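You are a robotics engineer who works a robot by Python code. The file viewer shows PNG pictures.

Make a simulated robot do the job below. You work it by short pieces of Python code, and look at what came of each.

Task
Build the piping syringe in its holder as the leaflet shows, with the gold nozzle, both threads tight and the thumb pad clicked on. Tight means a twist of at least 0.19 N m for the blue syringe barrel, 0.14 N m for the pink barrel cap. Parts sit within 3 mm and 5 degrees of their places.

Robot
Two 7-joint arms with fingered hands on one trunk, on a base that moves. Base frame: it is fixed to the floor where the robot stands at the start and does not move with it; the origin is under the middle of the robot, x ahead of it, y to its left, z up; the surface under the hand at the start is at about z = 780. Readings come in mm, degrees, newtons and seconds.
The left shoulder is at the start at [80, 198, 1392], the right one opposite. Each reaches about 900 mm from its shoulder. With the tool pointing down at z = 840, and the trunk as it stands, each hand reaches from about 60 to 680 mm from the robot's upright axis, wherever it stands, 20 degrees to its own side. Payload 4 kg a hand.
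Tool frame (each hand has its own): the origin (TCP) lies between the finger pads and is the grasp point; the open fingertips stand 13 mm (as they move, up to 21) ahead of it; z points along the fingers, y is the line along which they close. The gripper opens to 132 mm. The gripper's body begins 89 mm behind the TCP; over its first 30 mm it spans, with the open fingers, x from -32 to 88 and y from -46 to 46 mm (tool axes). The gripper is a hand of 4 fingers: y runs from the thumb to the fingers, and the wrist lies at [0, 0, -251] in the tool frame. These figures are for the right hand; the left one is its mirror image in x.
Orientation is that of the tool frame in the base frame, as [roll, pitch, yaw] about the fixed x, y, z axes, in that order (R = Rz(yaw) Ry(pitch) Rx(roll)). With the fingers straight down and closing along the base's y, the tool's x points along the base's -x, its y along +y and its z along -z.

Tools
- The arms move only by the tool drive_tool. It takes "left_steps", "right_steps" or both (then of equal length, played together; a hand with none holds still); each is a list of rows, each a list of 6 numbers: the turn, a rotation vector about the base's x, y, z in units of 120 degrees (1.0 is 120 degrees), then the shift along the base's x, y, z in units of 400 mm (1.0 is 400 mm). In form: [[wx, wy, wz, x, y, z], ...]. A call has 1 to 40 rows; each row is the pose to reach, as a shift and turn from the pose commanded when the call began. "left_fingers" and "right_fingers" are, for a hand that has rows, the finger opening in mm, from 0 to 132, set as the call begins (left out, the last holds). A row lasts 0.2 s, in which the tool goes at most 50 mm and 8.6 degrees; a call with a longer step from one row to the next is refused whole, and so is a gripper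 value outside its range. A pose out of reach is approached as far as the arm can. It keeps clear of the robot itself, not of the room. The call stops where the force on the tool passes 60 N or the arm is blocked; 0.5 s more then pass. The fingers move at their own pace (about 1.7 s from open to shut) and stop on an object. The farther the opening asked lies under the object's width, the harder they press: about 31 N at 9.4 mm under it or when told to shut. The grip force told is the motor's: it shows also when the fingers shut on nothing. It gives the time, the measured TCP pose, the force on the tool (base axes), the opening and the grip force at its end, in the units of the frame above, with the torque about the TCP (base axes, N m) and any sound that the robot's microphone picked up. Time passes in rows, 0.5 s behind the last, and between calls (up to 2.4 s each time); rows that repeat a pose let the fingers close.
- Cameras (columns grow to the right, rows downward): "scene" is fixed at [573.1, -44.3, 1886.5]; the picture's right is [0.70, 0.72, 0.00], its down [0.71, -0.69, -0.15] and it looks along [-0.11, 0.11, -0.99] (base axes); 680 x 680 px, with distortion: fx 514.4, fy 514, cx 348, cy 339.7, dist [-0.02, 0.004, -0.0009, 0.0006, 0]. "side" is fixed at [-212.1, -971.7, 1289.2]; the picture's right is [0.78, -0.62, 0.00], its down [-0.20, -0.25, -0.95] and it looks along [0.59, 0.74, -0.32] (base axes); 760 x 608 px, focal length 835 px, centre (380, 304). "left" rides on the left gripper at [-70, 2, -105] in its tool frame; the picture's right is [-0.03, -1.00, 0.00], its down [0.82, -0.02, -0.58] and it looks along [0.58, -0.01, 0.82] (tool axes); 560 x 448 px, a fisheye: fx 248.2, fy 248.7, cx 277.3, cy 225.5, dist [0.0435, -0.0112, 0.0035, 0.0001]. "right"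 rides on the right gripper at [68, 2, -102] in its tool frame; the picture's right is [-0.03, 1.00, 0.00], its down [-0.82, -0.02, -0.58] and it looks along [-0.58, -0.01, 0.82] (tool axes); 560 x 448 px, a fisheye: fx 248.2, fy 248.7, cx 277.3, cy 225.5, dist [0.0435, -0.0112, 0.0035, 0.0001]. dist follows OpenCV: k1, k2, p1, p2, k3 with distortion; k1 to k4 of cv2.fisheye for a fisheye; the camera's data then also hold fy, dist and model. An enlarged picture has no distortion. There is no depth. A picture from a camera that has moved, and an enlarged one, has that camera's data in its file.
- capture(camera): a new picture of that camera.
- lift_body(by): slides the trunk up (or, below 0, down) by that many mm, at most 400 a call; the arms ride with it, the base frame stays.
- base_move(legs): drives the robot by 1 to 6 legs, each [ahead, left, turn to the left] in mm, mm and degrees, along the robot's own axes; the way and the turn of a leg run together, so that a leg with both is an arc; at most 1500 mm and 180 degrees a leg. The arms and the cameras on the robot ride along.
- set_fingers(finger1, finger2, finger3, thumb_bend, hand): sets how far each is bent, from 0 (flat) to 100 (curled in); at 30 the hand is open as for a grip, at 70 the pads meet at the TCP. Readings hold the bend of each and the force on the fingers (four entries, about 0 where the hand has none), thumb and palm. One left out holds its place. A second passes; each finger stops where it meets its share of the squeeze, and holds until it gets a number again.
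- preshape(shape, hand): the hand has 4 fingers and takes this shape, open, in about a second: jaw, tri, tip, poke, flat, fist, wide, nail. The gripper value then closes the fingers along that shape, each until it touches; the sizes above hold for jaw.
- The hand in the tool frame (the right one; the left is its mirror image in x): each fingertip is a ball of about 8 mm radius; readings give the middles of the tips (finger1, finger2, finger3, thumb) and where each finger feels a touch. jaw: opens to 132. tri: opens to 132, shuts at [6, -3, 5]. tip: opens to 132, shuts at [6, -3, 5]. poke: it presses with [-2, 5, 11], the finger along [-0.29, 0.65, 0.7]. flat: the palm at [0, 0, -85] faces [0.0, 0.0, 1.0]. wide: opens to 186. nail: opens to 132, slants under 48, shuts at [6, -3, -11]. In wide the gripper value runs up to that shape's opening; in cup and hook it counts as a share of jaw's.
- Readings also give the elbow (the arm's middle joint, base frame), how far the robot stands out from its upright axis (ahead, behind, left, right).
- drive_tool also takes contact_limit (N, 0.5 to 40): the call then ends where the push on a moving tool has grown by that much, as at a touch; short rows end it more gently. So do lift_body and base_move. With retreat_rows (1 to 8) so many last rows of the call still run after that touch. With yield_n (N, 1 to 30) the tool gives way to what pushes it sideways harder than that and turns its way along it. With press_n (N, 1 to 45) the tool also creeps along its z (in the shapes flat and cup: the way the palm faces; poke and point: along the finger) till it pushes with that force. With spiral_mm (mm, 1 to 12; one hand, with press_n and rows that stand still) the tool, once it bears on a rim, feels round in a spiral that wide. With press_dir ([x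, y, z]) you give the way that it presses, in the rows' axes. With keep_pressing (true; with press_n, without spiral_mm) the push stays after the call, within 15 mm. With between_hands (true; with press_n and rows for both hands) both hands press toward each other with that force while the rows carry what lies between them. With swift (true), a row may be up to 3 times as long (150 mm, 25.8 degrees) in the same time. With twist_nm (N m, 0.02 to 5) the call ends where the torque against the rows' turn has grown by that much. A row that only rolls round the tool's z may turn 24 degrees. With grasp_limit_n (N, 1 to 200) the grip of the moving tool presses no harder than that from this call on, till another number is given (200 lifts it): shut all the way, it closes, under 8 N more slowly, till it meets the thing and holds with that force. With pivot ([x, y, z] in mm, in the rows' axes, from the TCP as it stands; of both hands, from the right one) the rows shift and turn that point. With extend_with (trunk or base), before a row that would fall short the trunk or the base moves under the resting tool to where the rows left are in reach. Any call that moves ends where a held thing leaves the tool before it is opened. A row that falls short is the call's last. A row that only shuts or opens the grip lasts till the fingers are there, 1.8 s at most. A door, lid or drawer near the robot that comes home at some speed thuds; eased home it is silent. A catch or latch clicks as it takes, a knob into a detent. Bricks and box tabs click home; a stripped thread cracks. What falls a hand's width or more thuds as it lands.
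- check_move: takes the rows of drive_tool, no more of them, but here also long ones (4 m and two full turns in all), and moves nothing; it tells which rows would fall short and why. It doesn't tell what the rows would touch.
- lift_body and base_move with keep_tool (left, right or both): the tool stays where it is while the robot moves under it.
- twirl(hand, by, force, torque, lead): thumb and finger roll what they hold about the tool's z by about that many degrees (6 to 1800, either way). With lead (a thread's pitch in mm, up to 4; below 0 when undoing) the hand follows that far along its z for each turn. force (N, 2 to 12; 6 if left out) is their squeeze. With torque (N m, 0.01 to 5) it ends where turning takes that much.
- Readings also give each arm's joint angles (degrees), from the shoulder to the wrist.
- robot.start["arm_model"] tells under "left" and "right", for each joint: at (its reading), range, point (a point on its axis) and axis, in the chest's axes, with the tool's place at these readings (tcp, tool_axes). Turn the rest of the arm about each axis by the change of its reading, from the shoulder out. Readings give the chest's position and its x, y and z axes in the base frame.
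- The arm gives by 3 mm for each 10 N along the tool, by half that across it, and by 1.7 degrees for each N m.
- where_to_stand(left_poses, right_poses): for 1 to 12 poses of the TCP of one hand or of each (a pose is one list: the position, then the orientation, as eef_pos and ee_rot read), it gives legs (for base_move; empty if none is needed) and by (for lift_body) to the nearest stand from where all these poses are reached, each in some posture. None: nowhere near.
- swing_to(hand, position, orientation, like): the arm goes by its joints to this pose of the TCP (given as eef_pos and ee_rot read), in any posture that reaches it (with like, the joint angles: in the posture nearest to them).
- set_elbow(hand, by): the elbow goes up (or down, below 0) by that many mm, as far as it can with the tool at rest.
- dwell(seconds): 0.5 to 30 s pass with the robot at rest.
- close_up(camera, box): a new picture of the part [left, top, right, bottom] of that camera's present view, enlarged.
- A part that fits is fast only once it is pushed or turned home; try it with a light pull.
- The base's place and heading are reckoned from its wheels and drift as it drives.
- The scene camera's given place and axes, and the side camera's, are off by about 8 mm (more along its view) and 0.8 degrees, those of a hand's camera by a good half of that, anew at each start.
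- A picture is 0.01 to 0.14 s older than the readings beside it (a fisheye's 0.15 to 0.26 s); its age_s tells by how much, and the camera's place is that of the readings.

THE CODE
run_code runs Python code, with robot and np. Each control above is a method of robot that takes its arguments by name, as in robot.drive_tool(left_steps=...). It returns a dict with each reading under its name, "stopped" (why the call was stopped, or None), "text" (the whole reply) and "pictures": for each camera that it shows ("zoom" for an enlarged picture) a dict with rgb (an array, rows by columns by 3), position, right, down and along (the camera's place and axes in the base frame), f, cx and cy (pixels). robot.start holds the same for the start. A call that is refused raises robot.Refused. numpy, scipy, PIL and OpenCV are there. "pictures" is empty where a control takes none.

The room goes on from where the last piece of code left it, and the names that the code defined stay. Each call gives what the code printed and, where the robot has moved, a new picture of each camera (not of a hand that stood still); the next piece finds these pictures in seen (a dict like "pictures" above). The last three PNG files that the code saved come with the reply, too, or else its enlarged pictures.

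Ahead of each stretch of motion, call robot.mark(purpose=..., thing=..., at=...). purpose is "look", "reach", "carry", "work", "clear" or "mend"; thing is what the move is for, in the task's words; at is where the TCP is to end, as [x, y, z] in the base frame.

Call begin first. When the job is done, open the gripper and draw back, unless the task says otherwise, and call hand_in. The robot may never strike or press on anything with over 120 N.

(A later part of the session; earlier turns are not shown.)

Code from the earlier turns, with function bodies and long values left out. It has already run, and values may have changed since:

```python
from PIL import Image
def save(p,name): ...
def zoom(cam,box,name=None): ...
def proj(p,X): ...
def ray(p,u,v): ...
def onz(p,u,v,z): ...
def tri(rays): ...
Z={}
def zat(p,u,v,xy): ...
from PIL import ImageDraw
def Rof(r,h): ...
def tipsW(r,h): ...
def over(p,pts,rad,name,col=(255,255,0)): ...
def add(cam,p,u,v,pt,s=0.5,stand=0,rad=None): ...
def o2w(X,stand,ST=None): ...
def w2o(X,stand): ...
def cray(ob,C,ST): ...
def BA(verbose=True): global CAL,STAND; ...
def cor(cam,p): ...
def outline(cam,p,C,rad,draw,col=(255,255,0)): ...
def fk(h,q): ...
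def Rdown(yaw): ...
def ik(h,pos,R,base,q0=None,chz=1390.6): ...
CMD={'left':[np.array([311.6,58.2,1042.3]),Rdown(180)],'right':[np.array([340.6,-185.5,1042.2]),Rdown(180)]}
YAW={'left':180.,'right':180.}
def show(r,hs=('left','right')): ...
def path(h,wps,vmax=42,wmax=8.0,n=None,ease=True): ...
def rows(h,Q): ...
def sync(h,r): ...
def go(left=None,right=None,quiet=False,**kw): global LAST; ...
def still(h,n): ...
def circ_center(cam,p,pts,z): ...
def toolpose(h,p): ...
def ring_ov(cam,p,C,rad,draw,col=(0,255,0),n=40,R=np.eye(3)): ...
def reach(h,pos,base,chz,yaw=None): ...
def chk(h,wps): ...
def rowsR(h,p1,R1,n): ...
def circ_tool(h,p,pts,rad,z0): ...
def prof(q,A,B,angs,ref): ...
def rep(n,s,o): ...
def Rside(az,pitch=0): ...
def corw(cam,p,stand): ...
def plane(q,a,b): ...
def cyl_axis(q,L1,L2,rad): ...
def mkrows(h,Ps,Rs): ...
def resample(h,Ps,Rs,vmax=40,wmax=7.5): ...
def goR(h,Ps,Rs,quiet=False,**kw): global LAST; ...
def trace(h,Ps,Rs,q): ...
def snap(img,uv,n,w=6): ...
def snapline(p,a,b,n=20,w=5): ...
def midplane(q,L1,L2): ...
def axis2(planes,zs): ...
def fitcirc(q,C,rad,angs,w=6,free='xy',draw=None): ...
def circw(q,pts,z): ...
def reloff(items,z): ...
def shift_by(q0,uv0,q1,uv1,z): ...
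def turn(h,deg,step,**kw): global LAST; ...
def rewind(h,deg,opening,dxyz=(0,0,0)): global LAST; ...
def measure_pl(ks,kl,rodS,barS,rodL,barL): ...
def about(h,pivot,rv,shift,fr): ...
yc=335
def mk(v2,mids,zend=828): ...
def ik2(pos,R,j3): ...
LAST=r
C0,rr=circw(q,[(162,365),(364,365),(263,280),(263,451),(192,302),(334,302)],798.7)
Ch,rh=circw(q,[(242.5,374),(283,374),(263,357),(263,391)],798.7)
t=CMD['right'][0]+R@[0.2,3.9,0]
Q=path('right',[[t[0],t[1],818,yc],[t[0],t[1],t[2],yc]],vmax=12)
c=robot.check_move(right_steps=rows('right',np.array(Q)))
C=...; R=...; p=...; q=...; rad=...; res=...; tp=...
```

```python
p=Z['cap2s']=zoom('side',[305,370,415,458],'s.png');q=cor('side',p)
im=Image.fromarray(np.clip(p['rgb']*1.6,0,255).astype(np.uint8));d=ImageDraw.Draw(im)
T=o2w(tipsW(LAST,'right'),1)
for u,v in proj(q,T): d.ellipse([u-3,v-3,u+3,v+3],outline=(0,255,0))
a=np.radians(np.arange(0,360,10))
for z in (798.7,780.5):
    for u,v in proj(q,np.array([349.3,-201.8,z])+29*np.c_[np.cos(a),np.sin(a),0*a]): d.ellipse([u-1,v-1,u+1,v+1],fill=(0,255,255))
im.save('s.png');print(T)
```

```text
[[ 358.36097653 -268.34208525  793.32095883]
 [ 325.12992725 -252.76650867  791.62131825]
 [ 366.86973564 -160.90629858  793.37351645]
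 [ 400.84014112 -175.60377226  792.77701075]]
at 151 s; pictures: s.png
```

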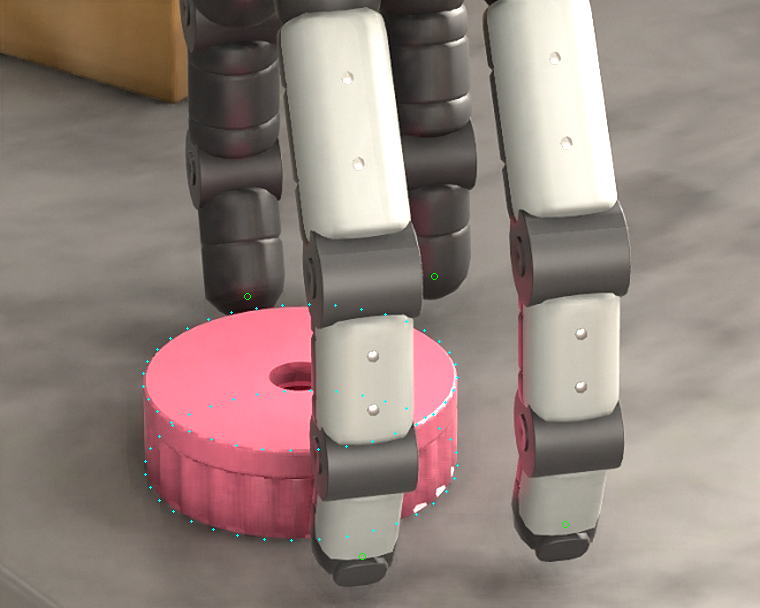

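```python
r=robot.set_fingers(finger2=58,finger3=58,hand='right');LAST=r;show(r,['right'])
print([l for l in r['text'].split('\n') if l.startswith('right_') and ('bend' in l or 'touch' in l or 'finger' in l)])
p=Z['cap3']=zoom('right',[185,95,385,295],'cap3.png')
q=cor('right',p);tp,R=toolpose('right',p)
C,rad,res=fitcirc(q,tp+R@[-16.5,0.9,0.6],28.5,np.r_[np.arange(-110,-60,5)+0,np.arange(0,360,6)],w=9,free='xyr',draw='f.png');print(C,rad,res,tp,(C-tp)@R)
```

```text
t 151.8 stopped None
right [365.2, -211.0, 801.0] [-179.8, -0.1, -24.9] F [1.4, 0.3, 0.4] M [0.02, 0.02, -0.01] w 87.1 g 3.7
  tips [[18.9, 51.3, 4.8], [-18.4, 33.9, 5.8], [-17.6, -34.4, 5.4], [18.3, -50.7, 5.7]] ff [0.0, 3.6, 3.7, 0.0, 0.1, 0.0] q [36.0, -29.5, 60.3, 52.7, 149.2, 100.4, -132.0]
  >> left_mean force: [-0.01, 0.06, 0.21]
  >> right_mean force: [-0.28, 0.26, 0.12]
  >> right_touch: [-, [-18.4, 27.1, 7.9], [-17.8, -29.3, 6.7], -]
  >> stops so far: 2
['right_shape: fingers', 'right_bend: [44.0, 54.0, 54.0, 45.0]', 'right_finger forces: [0.0, 3.6, 3.7, 0.0, 0.1, 0.0]', 'right_fingertips: [[18.9, 51.3, 4.8], [-18.4, 33.9, 5.8], [-17.6, -34.4, 5.4], [18.3, -50.7, 5.7]]', 'right_touch: [-, [-18.4, 27.1, 7.9], [-17.8, -29.3, 6.7], -]']
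[ 347.78843371 -207.28982511  800.04717935] 28.42 0.26 [ 363.66235555 -213.36239495  800.67934453] [-16.9584446    1.14450487   0.59866284]
at 152 s; pictures: scene, right, side, cap3.png, f.png
```

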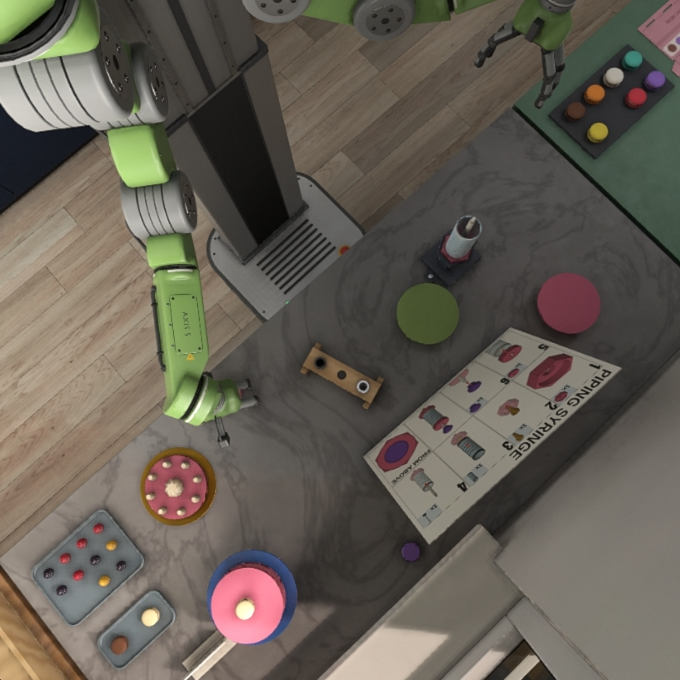

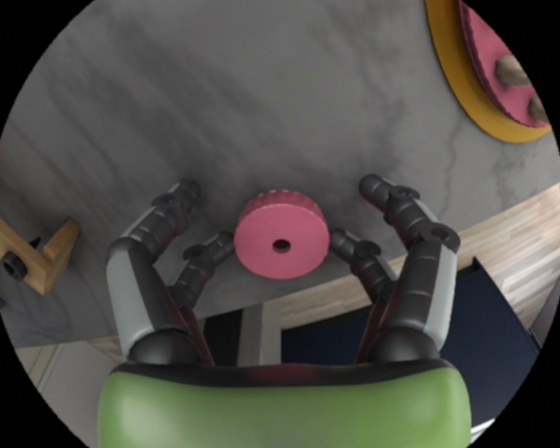

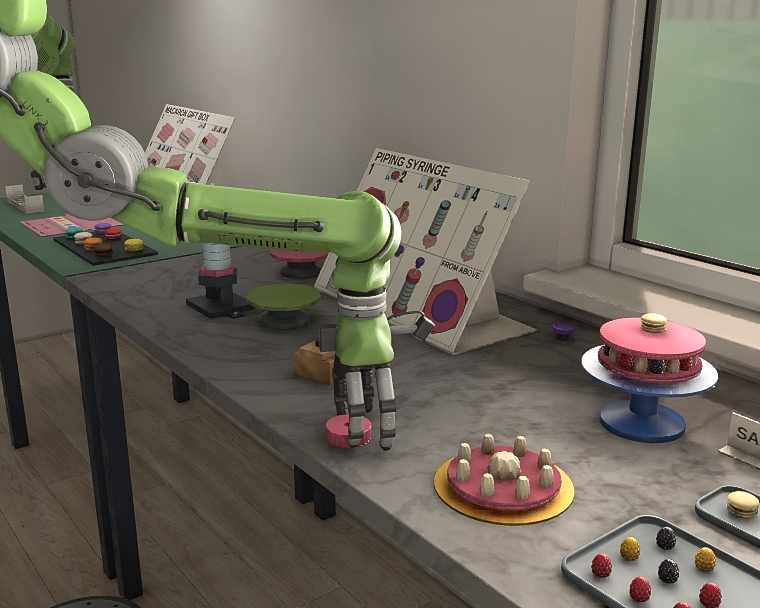

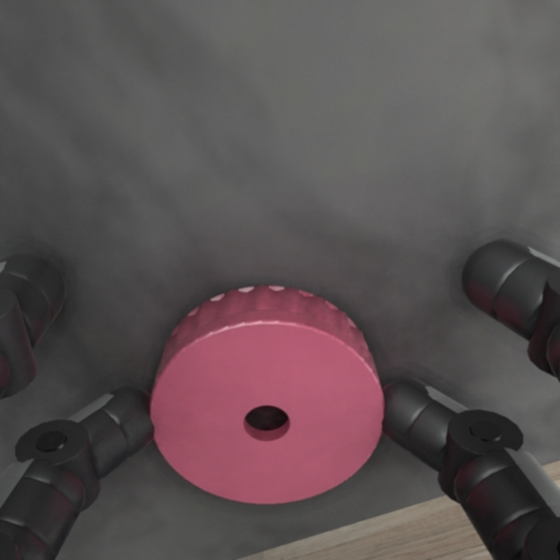

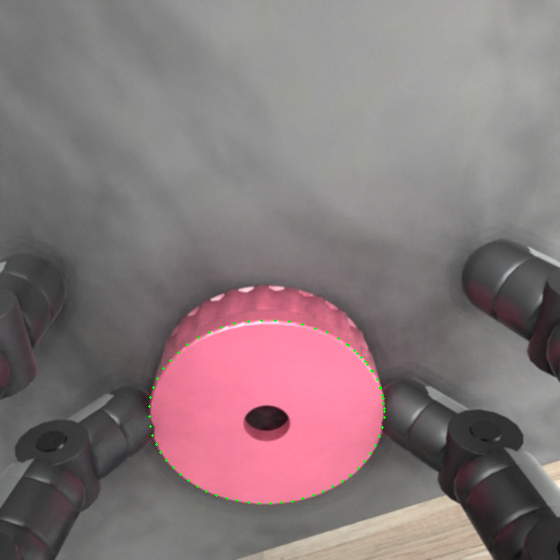

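```python
H=np.array([463.3,349.3])
def hov(y,z,off=(-17.5,0.8)):
    p=np.r_[H,z]-Rdown(y)@[off[0],off[1],0];return [p[0],p[1],z,y]
c0=CMD['right'][0]
for ye in (400,430,445):
    h_=hov(ye,1043)
    Q=path('right',[[c0[0],c0[1],822,335],[410,-170,900,335+(ye-335)*.15],[480,20,1020,335+(ye-335)*.5],[h_[0]+8,h_[1]-90,1050,ye-6],h_],vmax=40)
    print(ye,len(Q),robot.check_move(right_steps=rows('right',Q))['text'][:200])
    trace('right',list(Q[::3,:3])+[Q[-1,:3]],[Rdown(y) for y in list(Q[::3,3])+[Q[-1,3]]],LAST['right_joint angles'])
```

```text
400 20 every row is in reach
right fingertips at the last pose, as now bent (base frame): [[522.0, 334.0, 1038.0], [483.0, 324.0, 1037.0], [440.0, 376.0, 1037.0], [457.0, 412.0, 1037.0]]
[ 366. -211.  820.] z [-0. -0. -1.] q [  35.  -31.   63.   54.  147.  104. -133.] 0.0 wrist [ 366. -211. 1072.] elb [ 118.  -38. 1127.]
[ 415. -163.  909.] z [-0. -0. -1.] q [  24.  -34.   77.   54.  139.  120. -141.] 0.0 wrist [ 415. -163. 1160.] elb [ 134.  -38. 1157.]
[457. -80. 977.] z [-0. -0. -1.] q [  10.  -33.   88.   50.  132.  132. -145.] 0.0 wrist [ 457.  -80. 1228.] elb [ 157.  -30. 1186.]
[ 480.   23. 1021.] z [ 0. -0. -1.] q [  -6.  -27.   93.   43.  126.  140. -145.] 0.0 wrist [ 480.   23. 1272.] elb [ 181.   -9. 1208.]
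[ 483.  136. 1040.] z [ 0. -0. -1.] q [ -21.  -17.   91.   36.  124.  142. -145.] 0.0 wrist [ 483.  136. 1292.] elb [ 205.   26. 1221.]
[ 484.  251. 1050.] z [ 0. -0. -1.] q [ -34.    2.   79.   28.  126.  141. -142.] 0.0 wrist [ 484.  251. 1301.] elb [ 237.   81. 1235.]
[ 477.  352. 1044.] z [ 0. -0. -1.] q [ -44.   21.   61.   24.  131.  134. -135.] 0.0 wrist [ 477.  352. 1296.] elb [ 258.  141. 1248.]
[ 476.  361. 1043.] z [ 0. -0. -1.] q [ -44.   23.   59.   23.  131.  133. -134.] 0.0 wrist [ 476.  361. 1294.] elb [ 260.  148. 1250.]
430 20 every row is in reach
right fingertips at the last pose, as now bent (base frame): [[522.0, 365.0, 1038.0], [493.0, 337.0, 1037.0], [429.0, 361.0, 1037.0], [426.0, 401.0, 1037.0]]
[ 366. -211.  821.] z [-0. -0. -1.] q [  35.  -31.   63.   54.  147.  104. -133.] 0.0 wrist [ 366. -211. 1072.] elb [ 118.  -38. 1127.]
[ 415. -162.  909.] z [-0. -0. -1.] q [  24.  -34.   78.   53.  139.  120. -146.] 0.0 wrist [ 415. -162. 1161.] elb [ 134.  -38. 1159.]
[458. -79. 977.] z [ 0. -0. -1.] q [  10.  -33.   89.   48.  132.  131. -154.] 0.0 wrist [ 458.  -79. 1229.] elb [ 158.  -30. 1189.]
[ 480.   25. 1021.] z [ 0. -0. -1.] q [  -6.  -28.   95.   41.  127.  138. -159.] 0.0 wrist [ 480.   25. 1272.] elb [ 180.   -9. 1213.]
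[ 479.  139. 1040.] z [ 0. -0. -1.] q [ -22.  -19.   94.   33.  126.  140. -166.] 0.0 wrist [ 479.  139. 1292.] elb [ 201.   26. 1228.]
[ 477.  255. 1050.] z [ 0. -0. -1.] q [ -35.    0.   83.   24.  128.  138. -169.] 0.0 wrist [ 477.  255. 1301.] elb [ 231.   80. 1242.]
[ 470.  356. 1044.] z [ 0. -0. -1.] q [ -45.   20.   64.   20.  132.  132. -163.] 0.0 wrist [ 470.  356. 1296.] elb [ 253.  142. 1255.]
[ 469.  366. 1043.] z [ 0. -0. -1.] q [ -45.   22.   62.   20.  133.  131. -162.] 0.0 wrist [ 468.  366. 1294.] elb [ 255.  148. 1257.]
445 20 right hand would fall short: row 12, 13, 14, 15, 16, 17 (row 12: joint 3, 7 at its end (1 is at the shoulder); short by 21.0 mm and 5.0 degrees; another posture of the arm reaches the last pose; with 
[ 366. -211.  821.] z [-0. -0. -1.] q [  35.  -31.   64.   54.  147.  104. -133.] 0.0 wrist [ 366. -211. 1072.] elb [ 118.  -38. 1127.]
[ 416. -161.  911.] z [-0. -0. -1.] q [  24.  -35.   79.   53.  139.  120. -149.] 0.0 wrist [ 416. -161. 1162.] elb [ 135.  -38. 1160.]
[460. -76. 979.] z [ 0. -0. -1.] q [   9.  -33.   90.   47.  132.  131. -159.] 0.0 wrist [ 460.  -76. 1231.] elb [ 158.  -29. 1192.]
[ 480.   30. 1022.] z [ 0. -0. -1.] q [  -7.  -28.   95.   41.  127.  138. -168.] 0.0 wrist [ 480.   30. 1274.] elb [ 181.   -7. 1213.]
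[ 478.  138. 1040.] z [ 0. -0. -1.] q [ -23.  -19.   95.   31.  129.  135. -172.] 13.1 wrist [ 477.  144. 1284.] elb [ 199.   27. 1229.]
[ 473.  254. 1050.] z [ 0. -0. -1.] q [ -36.    2.   95.    2.  137.  123. -172.] 11.0 wrist [ 475.  262. 1296.] elb [ 227.   81. 1283.]
[ 465.  357. 1044.] z [ 0. -0. -1.] q [ -45.   21.   75.    2.  139.  121. -171.] 0.0 wrist [ 465.  357. 1296.] elb [ 248.  139. 1290.]
[ 464.  367. 1043.] z [ 0. -0. -1.] q [ -46.   23.   73.    2.  139.  120. -170.] 0.0 wrist [ 464.  367. 1294.] elb [ 250.  146. 1291.]
at 152 s; pictures: scene, side
```

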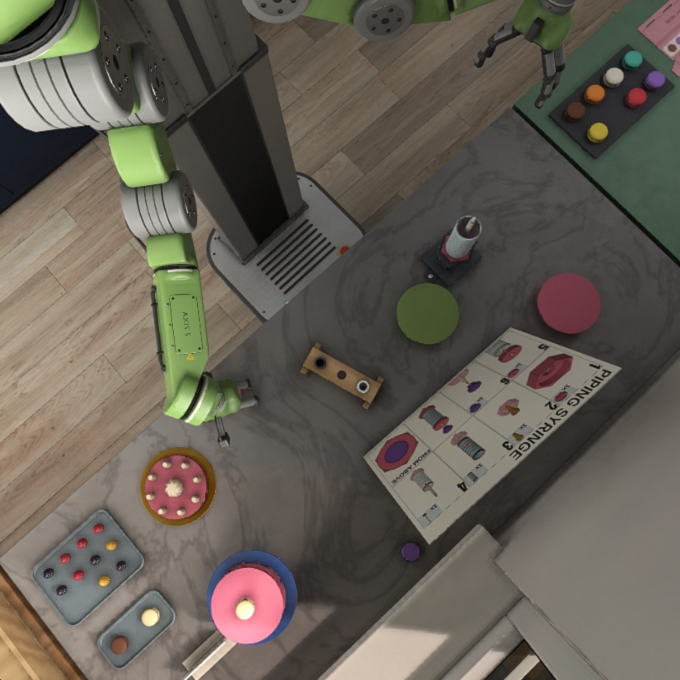

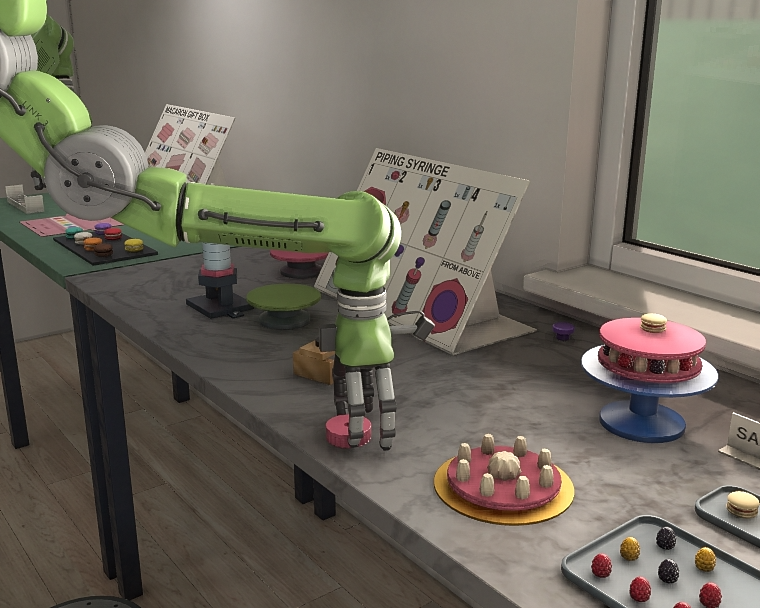

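```python
ye=427;h_=hov(ye,1043)
robot.mark(purpose='carry',thing='pink barrel cap',at=[463,349,975])
c0=CMD['right'][0].copy()
r=go(right=[[c0[0],c0[1],c0[2]+d,335] for d in (3,9,16,22,25)])
p=Z['cap4']=zoom('right',[185,95,385,295],'cap4.png')
q=cor('right',p);tp,R=toolpose('right',p)
C,rad,res=fitcirc(q,tp+R@[-16.5,0.9,0.6],28.5,np.arange(0,360,6),w=9,free='xyr');print(C,rad,res,tp,(C-tp)@R)
Z['cap4s']=zoom('side',[305,355,415,443],'s.png')
```

```text
t 153.2 stopped None
right [365.6, -211.3, 824.6] [-179.8, -0.1, -24.9] F [-0.7, 0.6, -0.8] M [0.03, -0.02, -0.01] w 87.1 g 3.2
  tips [[18.9, 51.3, 4.8], [-18.4, 33.9, 5.8], [-17.6, -34.4, 5.4], [18.3, -50.7, 5.7]] ff [0.0, 3.6, 3.8, 0.0, 0.1, 0.0] q [35.9, -32.1, 64.3, 54.9, 147.1, 105.2, -134.1]
  >> right_touch: [-, [-18.7, 28.1, 6.6], [-18.7, -28.4, 7.3], -]
  >> right joints allow a turn about the tool's z of: [310.0, -40.0]
  >> stops so far: 2
[ 348.56252332 -205.58970525  824.75229375] 28.33 0.4 [ 364.17127314 -211.42906259  825.38399022] [-16.62012333   1.24216758   0.59893719]
at 153 s; pictures: scene, right, side, cap4.png, s.png
```

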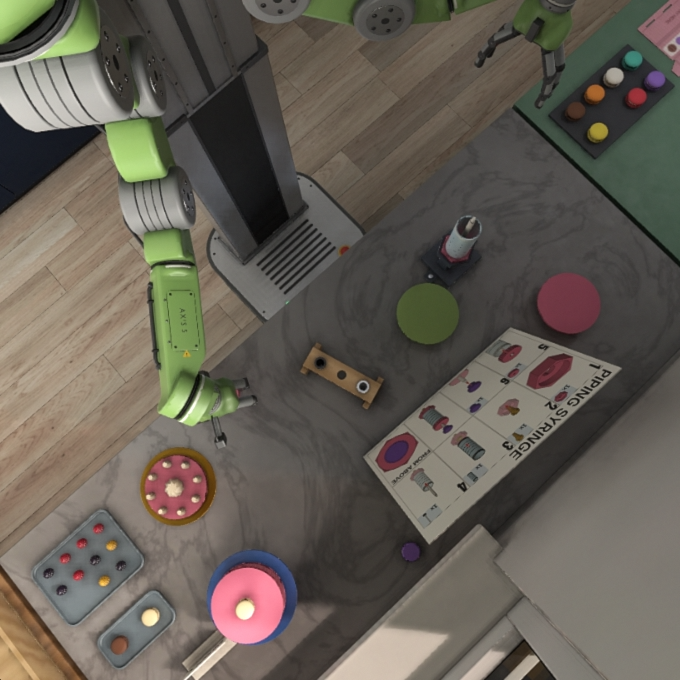

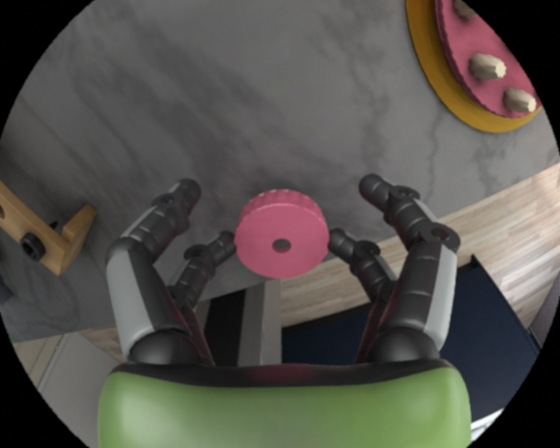

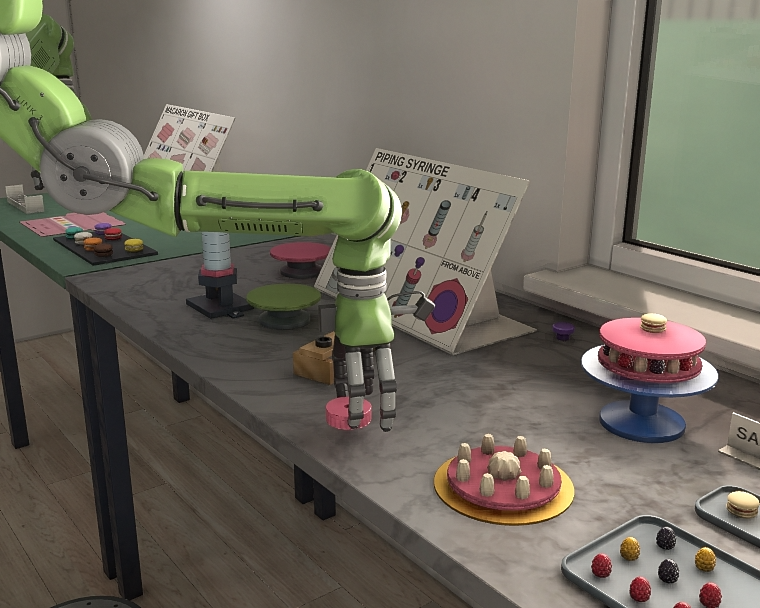

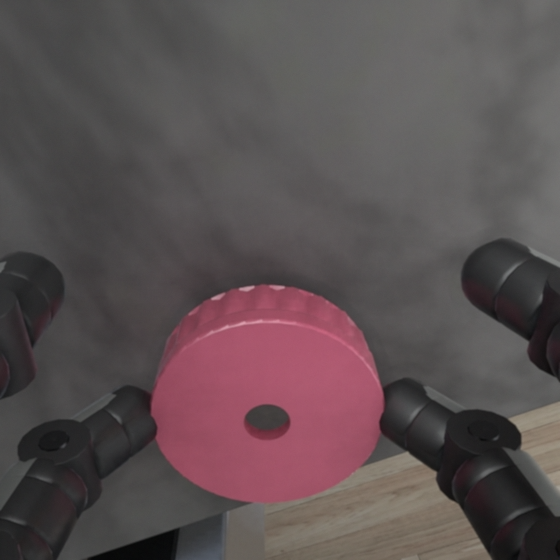

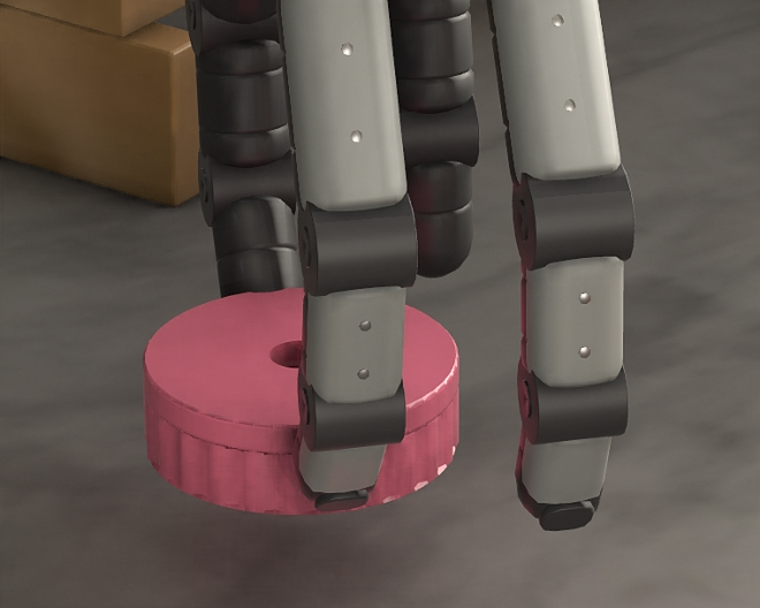

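```python
h_=hov(ye,1040,off=(-17.3,1.2))
Q=path('right',[[410,-170,900,335+(ye-335)*.15],[485,20,1012,335+(ye-335)*.47],[h_[0]+10,h_[1]-90,1046,ye-11],h_],vmax=36)
c=robot.check_move(right_steps=rows('right',Q));print(len(Q),c['text'][:300])
if c['text'].startswith('every row'):
    r=go(right=Q)
    Z['cap5']=zoom('right',[185,75,385,295],'cap5.png')
    Z['cap5s']=zoom('side',[150,130,290,250],'s.png')
    Z['cap5l']=zoom('left',[280,240,420,400],'l.png')
```

```text
21 every row is in reach
right fingertips at the last pose, as now bent (base frame): [[522.0, 362.0, 1035.0], [492.0, 336.0, 1034.0], [430.0, 362.0, 1034.0], [428.0, 403.0, 1034.0]]
t 158.5 stopped None
right [466.9, 364.0, 1038.1] [-179.8, 0.1, 67.0] F [0.0, -0.1, -1.2] M [0.0, 0.03, 0.0] w 87.1 g 3.3
  tips [[18.9, 51.3, 4.8], [-18.4, 33.9, 5.8], [-17.6, -34.4, 5.4], [18.3, -50.7, 5.7]] ff [0.0, 3.5, 3.6, 0.0, 0.0, 0.0] q [-45.4, 19.2, 63.1, 22.1, 132.0, 131.6, -159.5]
  >> right_touch: [-, [-18.8, 27.4, 7.0], [-17.8, -28.0, 6.7], -]
  >> right joints allow a turn about the tool's z of: [350.0, -20.0]
  >> stops so far: 2
at 159 s; pictures: scene, right, side, cap5.png, s.png, l.png
```

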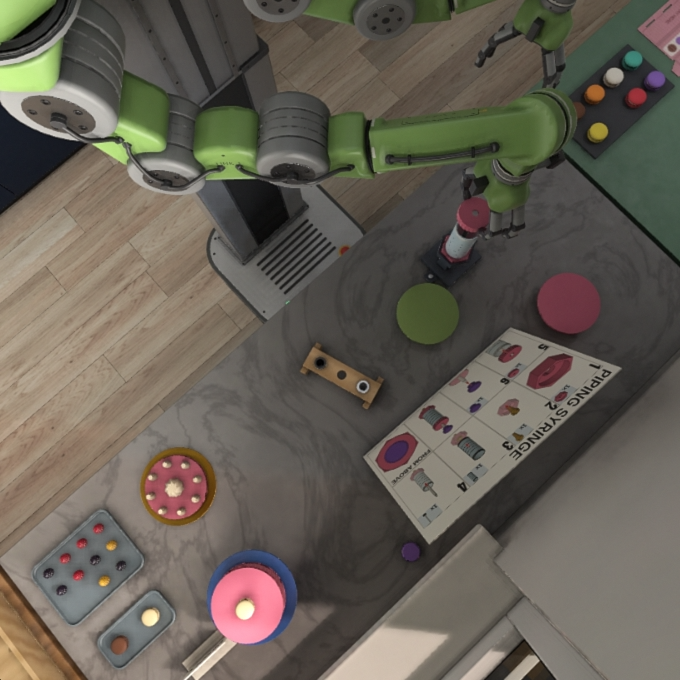

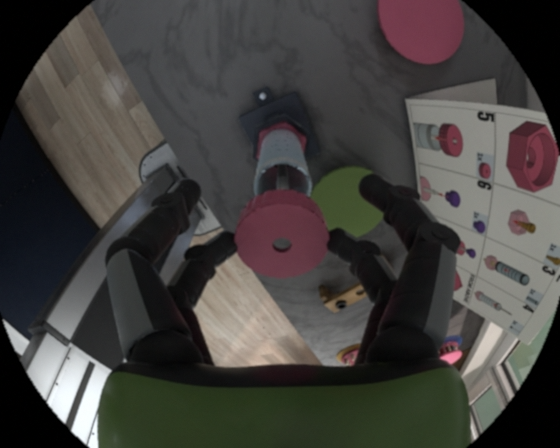

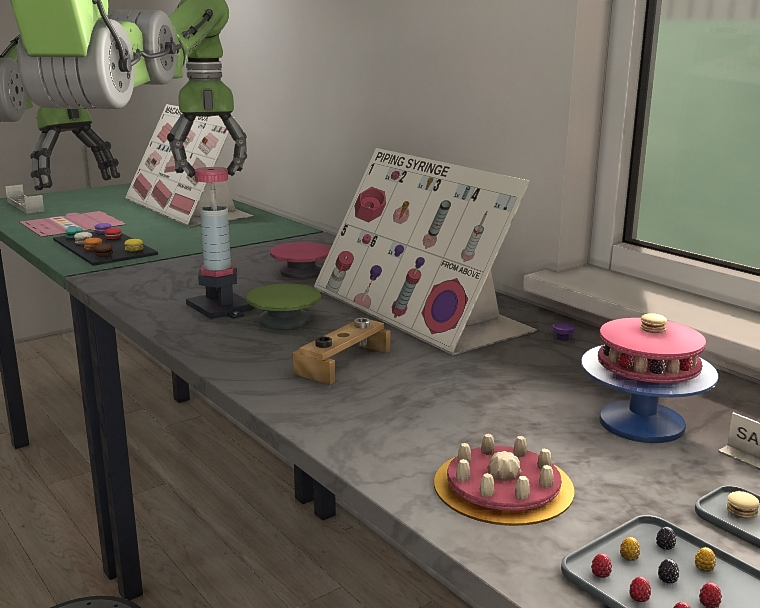

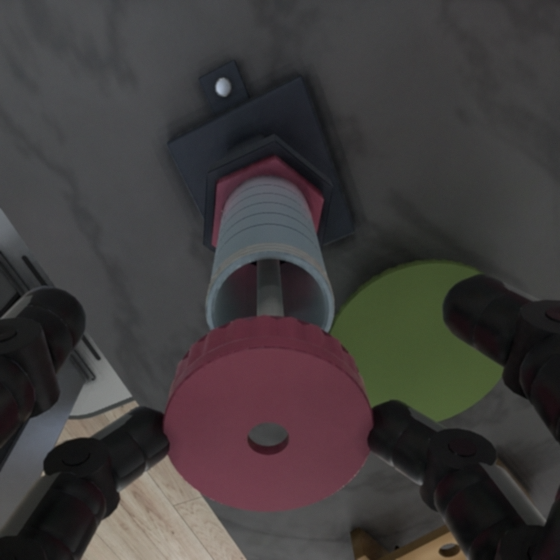

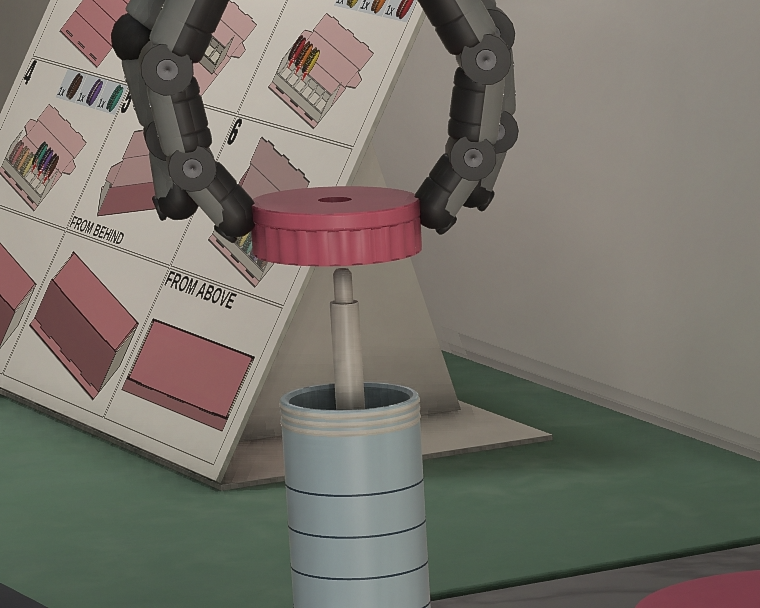

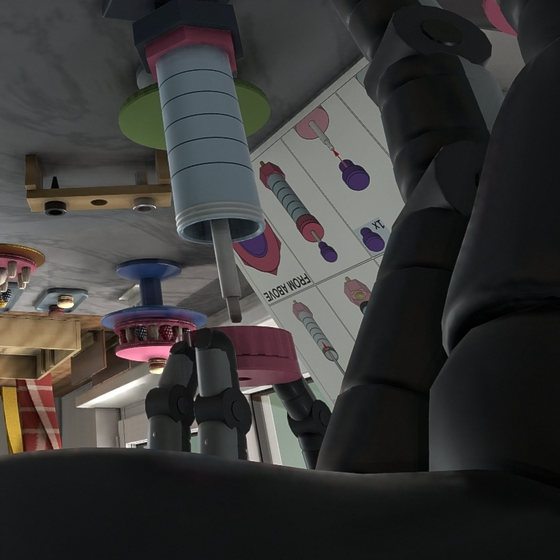

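```python
Z['cap5s']=zoom('side',[165,155,265,235],'s.png')
Z['cap5l']=p=zoom('left',[312,298,384,370]);Image.fromarray(np.clip(p['rgb']*1.7,0,255).astype(np.uint8)).save('l.png')
Z['cap5']=p=zoom('right',[222,155,342,285]);Image.fromarray(np.clip(p['rgb']*1.9,0,255).astype(np.uint8)).save('cap5.png')
```

```text
at 159 s; pictures: s.png, l.png, cap5.png
```

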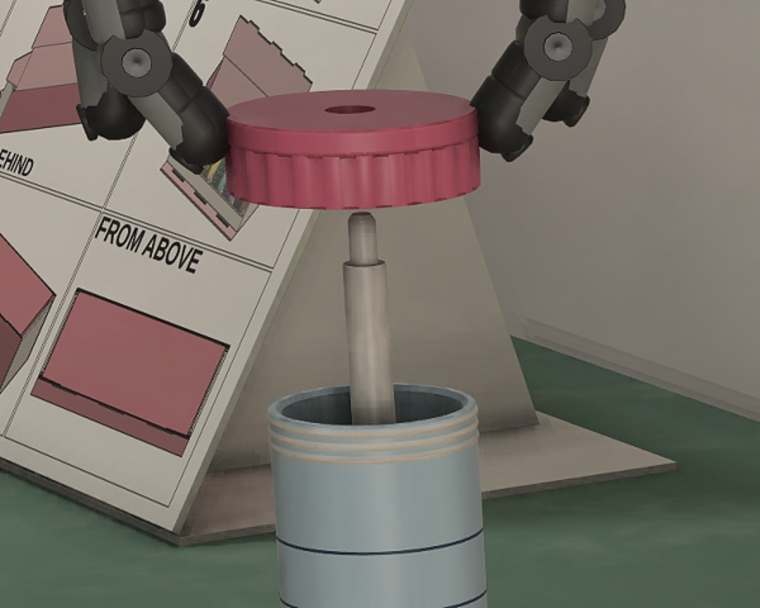

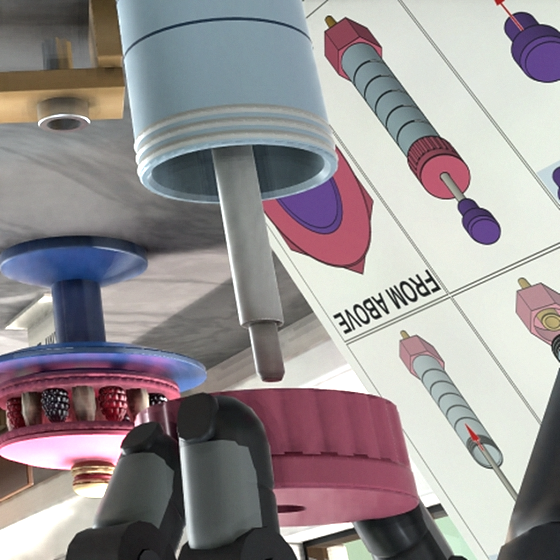

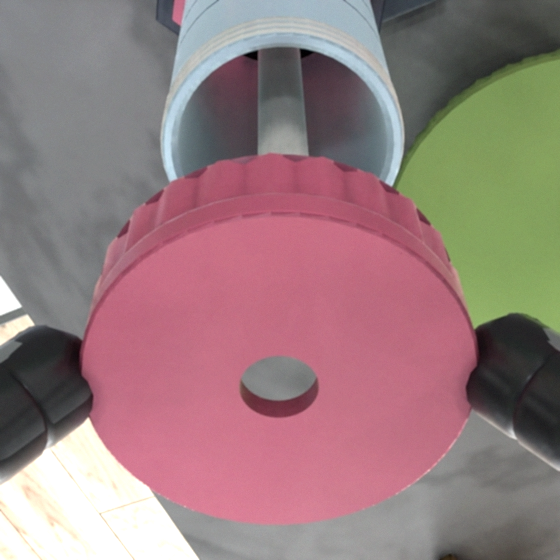

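```python
def lat(q,pa,pb,xy=H):
    A=zat(q,*pa,xy);B=zat(q,*pb,xy);d=np.r_[xy,0]-q['position'];d[2]=0;d/=np.linalg.norm(d);n=np.array([d[1],-d[0],0])
    return n[:2].round(3),round(float((A-B)@n),2),A[2].round(1),B[2].round(1)
qs=cor('side',Z['cap5s']);ql=cor('left',Z['cap5l']);qr=cor('right',Z['cap5'])
print('side cap-shoulder',lat(qs,(350.3,109),(364.2,263)),'cap-barrel',lat(qs,(350.3,109),(372.5,404.5)),'capbot-barrel',lat(qs,(354.5,188),(372.5,404.5)))
# left: hole centre from its right end (305,508) minus half width
sc=np.linalg.norm(np.r_[H,1000]-ql['position'])/ql['f'];print('mm/px',sc)
uh=305.5-5.75/sc
print('left cap-shoulder',lat(ql,(uh,509.5),(261.5,323)),'cap-barrel',lat(ql,(uh,509.5),(238,167)))
print('left capbot',lat(ql,((141+397)/2,408),(261.5,323)))
tp,R=toolpose('right',Z['cap5'])
C,rad,res=fitcirc(qr,tp+R@[-17.3,1.2,1.2],28.5,np.arange(0,360,6),w=9,free='xyr');print('cap',C,rad,res,(C-tp)@R)
B,rb=circw(qr,[(176,180),(172,140),(200,75),(283,44),(355,72),(393,135),(390,170)],966.3);print('barrel inner',B,rb,(B-tp)@R)
B,rb=circw(qr,[(168,175),(165,130),(195,65),(283,33),(362,63),(400,130),(397,175)],966.3);print('barrel outer',B,rb,(B-tp)@R,tp)
```

```text
side cap-shoulder (array([ 0.89 , -0.456]), -0.82, np.float64(1035.7), np.float64(999.8)) cap-barrel (array([ 0.89 , -0.456]), -0.56, np.float64(1035.7), np.float64(966.4)) capbot-barrel (array([ 0.89 , -0.456]), -0.81, np.float64(1017.4), np.float64(966.4))
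mm/px 0.27579149759636185
left cap-shoulder (array([-0.908, -0.42 ]), 1.88, np.float64(1036.5), np.float64(999.6)) cap-barrel (array([-0.908, -0.42 ]), 2.69, np.float64(1036.5), np.float64(964.2))
left capbot (array([-0.908, -0.42 ]), 1.56, np.float64(1017.0), np.float64(999.6))
cap [ 460.00736482  345.98026762 1038.1072723 ] 28.24 0.48 [-17.10441705   1.4534076    1.19908091]
barrel inner [461.96121343 346.62777065 966.3       ] 22.223894833715345 [-15.65619357   3.19078431  73.00023209]
barrel outer [462.2931383  347.16013345 966.3       ] 23.775433855109256 [-15.03641757   3.28805162  72.99921085] [ 465.36305016  362.29071915 1039.28925221]
at 159 s; pictures: none, as the robot has not moved
```

```python
c0=CMD['right'][0].copy();t=c0+[1.7,1.4,0]
r=go(right=[[t[0],t[1],z,ye] for z in (1036,1029,1022,1016,1012,1010)],contact_limit=3)
Z['cap6s']=zoom('side',[165,160,265,240],'s.png')
Z['cap6l']=p=zoom('left',[312,292,384,364]);Image.fromarray(np.clip(p['rgb']*1.7,0,255).astype(np.uint8)).save('l.png')
Z['cap6']=p=zoom('right',[222,160,342,290]);Image.fromarray(np.clip(p['rgb']*1.9,0,255).astype(np.uint8)).save('cap5.png')
```

```text
t 160.3 stopped None
right [470.4, 366.4, 1009.4] [-179.8, 0.1, 67.0] F [-0.4, 0.3, -0.6] M [-0.03, 0.02, 0.02] w 87.1 g 3.3
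  tips [[18.9, 51.3, 4.8], [-18.4, 33.9, 5.8], [-17.6, -34.4, 5.4], [18.3, -50.7, 5.7]] ff [0.1, 3.5, 3.6, 0.0, 0.0, 0.0] q [-45.4, 20.1, 57.6, 23.8, 135.2, 126.6, -156.2]
  >> right_touch: [-, [-18.9, 29.0, 7.7], [-17.7, -28.1, 7.7], -]
  >> right joints allow a turn about the tool's z of: [350.0, -20.0]
  >> stops so far: 2
at 160 s; pictures: scene, right, side, s.png, l.png, cap5.png
```

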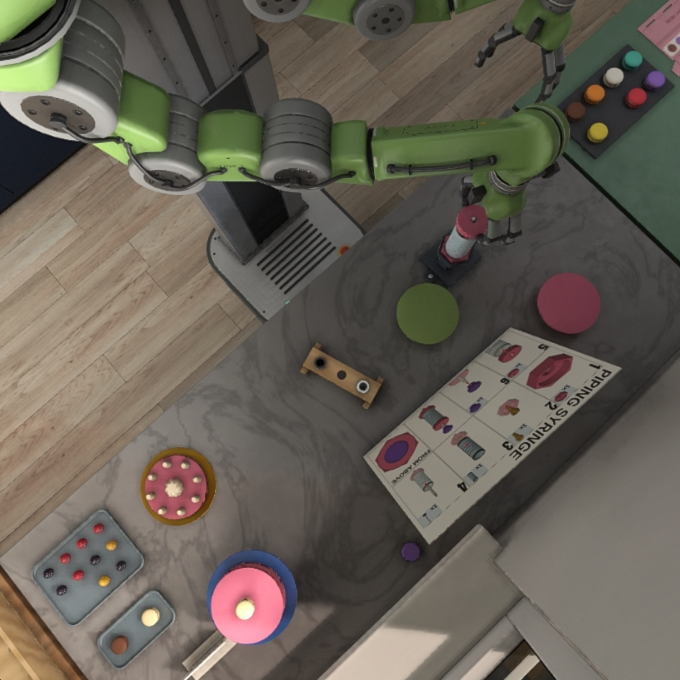

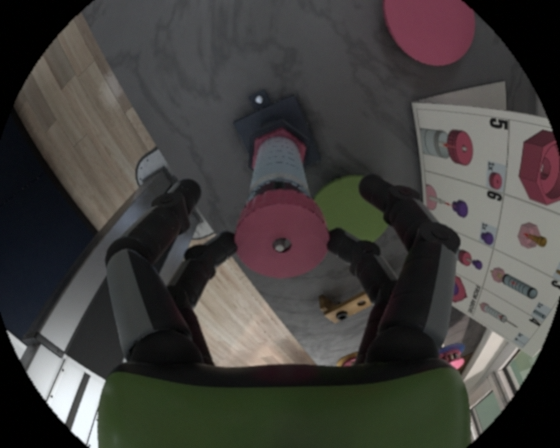

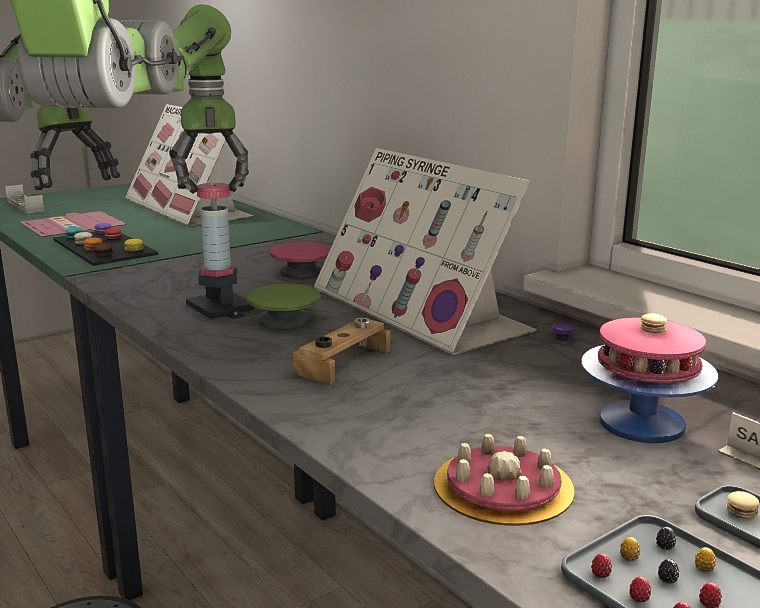

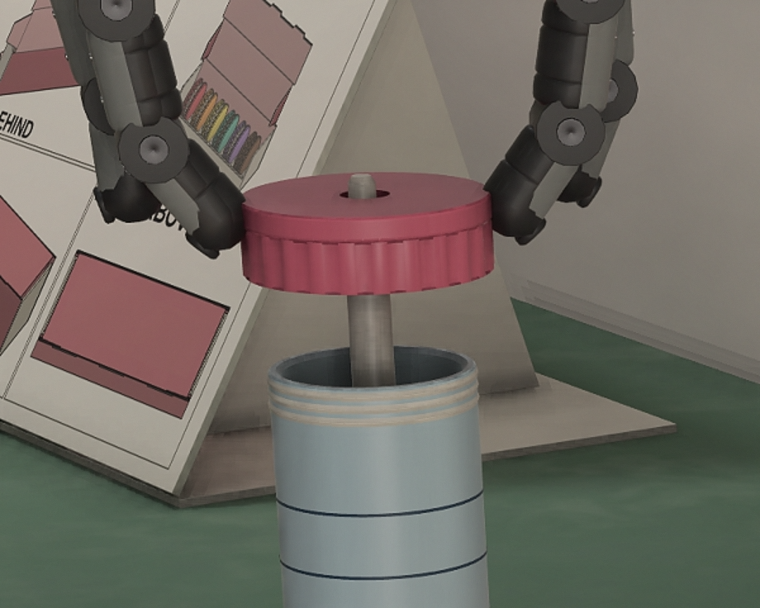

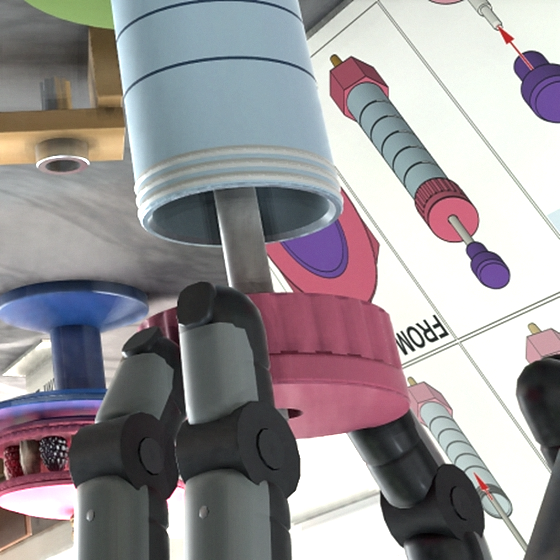

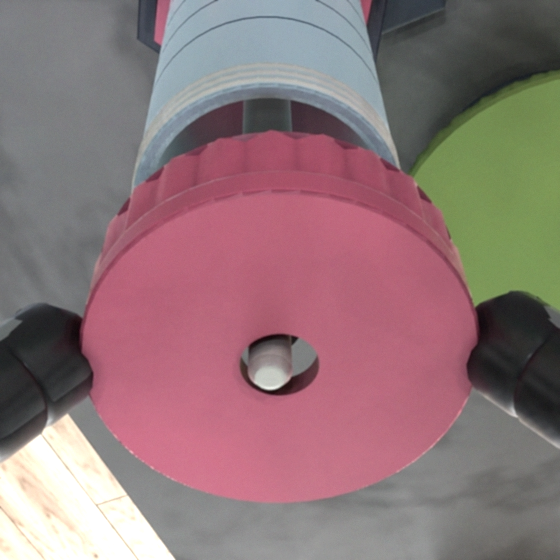

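```python
qs=cor('side',Z['cap6s']);ql=cor('left',Z['cap6l']);qr=cor('right',Z['cap6'])
print('side hole-tip',lat(qs,(365.3,194),(361.8,177)),'hole-barrel',lat(qs,(365.3,194),(373,366)),'capbot-barrel',lat(qs,(369.3,273),(373,366)))
print('left capbot-barrel',lat(ql,(266.5,318),(241,217)),'capbot-rod',lat(ql,(266.5,318),(249.5,290)),'hole-rod',lat(ql,(279,413),(249.5,290)))
tp,R=toolpose('right',Z['cap6'])
for zt in (1.2,3.0):
    C,rad,res=fitcirc(qr,tp+R@[-17.3,1.2,zt],28.5,np.arange(0,360,6),w=9,free='xyr');print('cap',C,rad,res,(C-tp)@R)
    Ch,rh=circw(qr,[(239.5,364),(319,364),(279,334),(279,395)],C[2]);print('hole',Ch,rh)
    for dz in (3.5,4.2,5):
        T=onz(qr,268.5,378,C[2]+dz);print(dz,'hole-tip',(Ch-T)[:2].round(2),((Ch-T)@R)[:2].round(2))
```

```text
side hole-tip (array([ 0.89 , -0.456]), 0.54, np.float64(1007.1), np.float64(1011.0)) hole-barrel (array([ 0.89 , -0.456]), 0.85, np.float64(1007.1), np.float64(966.5)) capbot-barrel (array([ 0.89 , -0.456]), 0.57, np.float64(988.5), np.float64(966.5))
left capbot-barrel (array([-0.907, -0.42 ]), -1.8, np.float64(989.0), np.float64(966.1)) capbot-rod (array([-0.907, -0.42 ]), -2.75, np.float64(989.0), np.float64(982.7)) hole-rod (array([-0.907, -0.42 ]), -1.83, np.float64(1008.8), np.float64(982.7))
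cap [ 464.50948203  350.14218079 1007.31347065] 28.26 0.61 [-17.20055023   1.42016601   1.19993957]
hole [ 464.5069681   350.17317434 1007.31347065] 5.6666304442075575
3.5 hole-tip [ 1.19 -1.17] [-0.62  1.55]
4.2 hole-tip [ 0.95 -1.71] [-1.21  1.54]
5 hole-tip [ 0.67 -2.33] [-1.89  1.53]
cap [ 463.9287846   348.7716903  1005.51347208] 28.71 0.58 [-18.69082863   1.42316494   2.99841389]
hole [ 463.92490027  348.8079688  1005.51347208] 5.756087421070463
3.5 hole-tip [ 1.22 -1.15] [-0.58  1.58]
4.2 hole-tip [ 0.98 -1.69] [-1.17  1.57]
5 hole-tip [ 0.71 -2.3 ] [-1.85  1.56]
at 160 s; pictures: none, as the robot has not moved
```

```python
Z['h1']=p=zoom('right',[262,225,302,265]);Image.fromarray(np.clip(p['rgb']*1.7,0,255).astype(np.uint8)).save('a.png')
Z['h2']=p=zoom('scene',[450,195,500,245]);Image.fromarray(np.clip(p['rgb']*1.7,0,255).astype(np.uint8)).save('b.png')
Z['h3']=p=zoom('side',[190,175,240,215]);Image.fromarray(np.clip(p['rgb']*1.5,0,255).astype(np.uint8)).save('c.png')
```

```text
at 160 s; pictures: a.png, b.png, c.png
```

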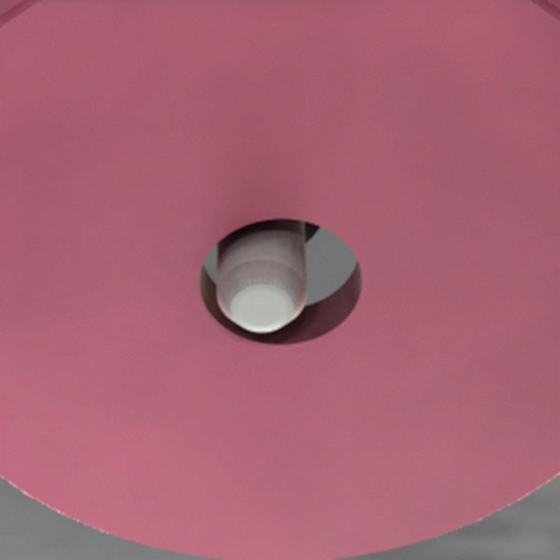

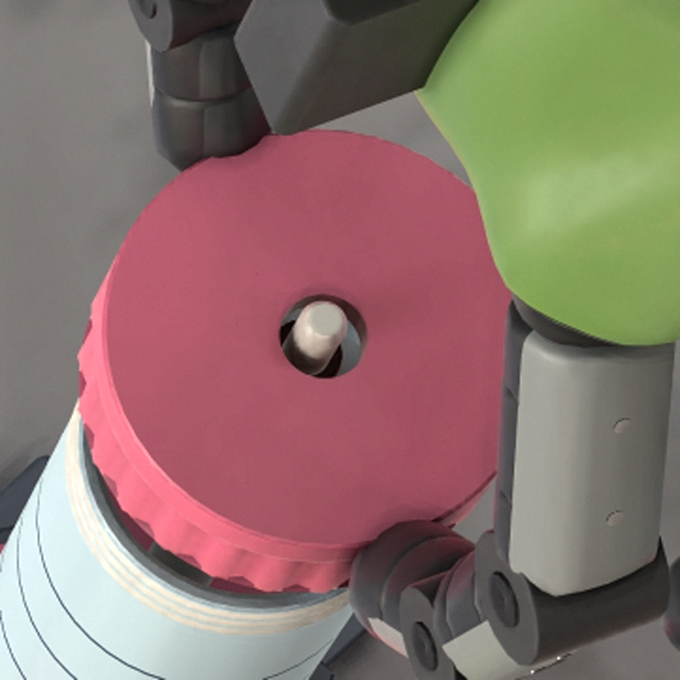

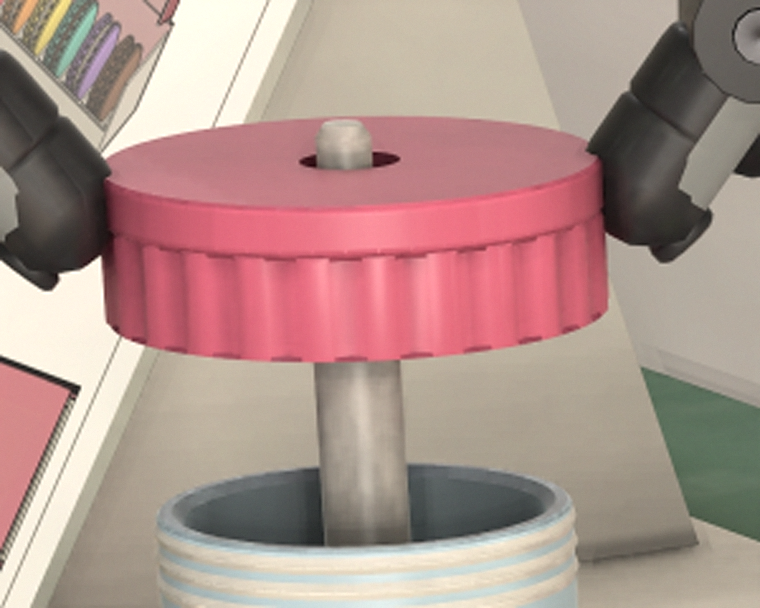

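```python
def relvec(obs,X0):
    # obs: (q, uvA, uvB): returns B-A from picture differences
    A=[];b=[]
    for q,a_,b_ in obs:
        o,d=ray(q,*a_);t=(np.array(X0)-o)@d;Xa=o+t*d
        J=np.array([(proj(q,np.array([Xa+e*.5]))-proj(q,np.array([Xa-e*.5])))[0] for e in np.eye(3)]).T
        s=np.linalg.norm(J,2);A.append(J/s);b.append((np.array(b_,float)-a_)/s)
    A=np.vstack(A);b=np.concatenate(b);x=np.linalg.lstsq(A,b,rcond=None)[0];return x.round(2),(A@x-b).round(2)
print(relvec([(cor('right',Z['h1']),(280.5,281.5),(261,308)),(cor('scene',Z['h2']),(324,336),(324.5,320)),(cor('side',Z['h3']),(350,160),(342,124))],[463,349,1007]))
```

```text
(array([-0.92,  0.44,  3.71]), array([ 0.43,  0.47,  0.41, -0.24, -0.35,  0.52]))
at 160 s; pictures: none, as the robot has not moved
```

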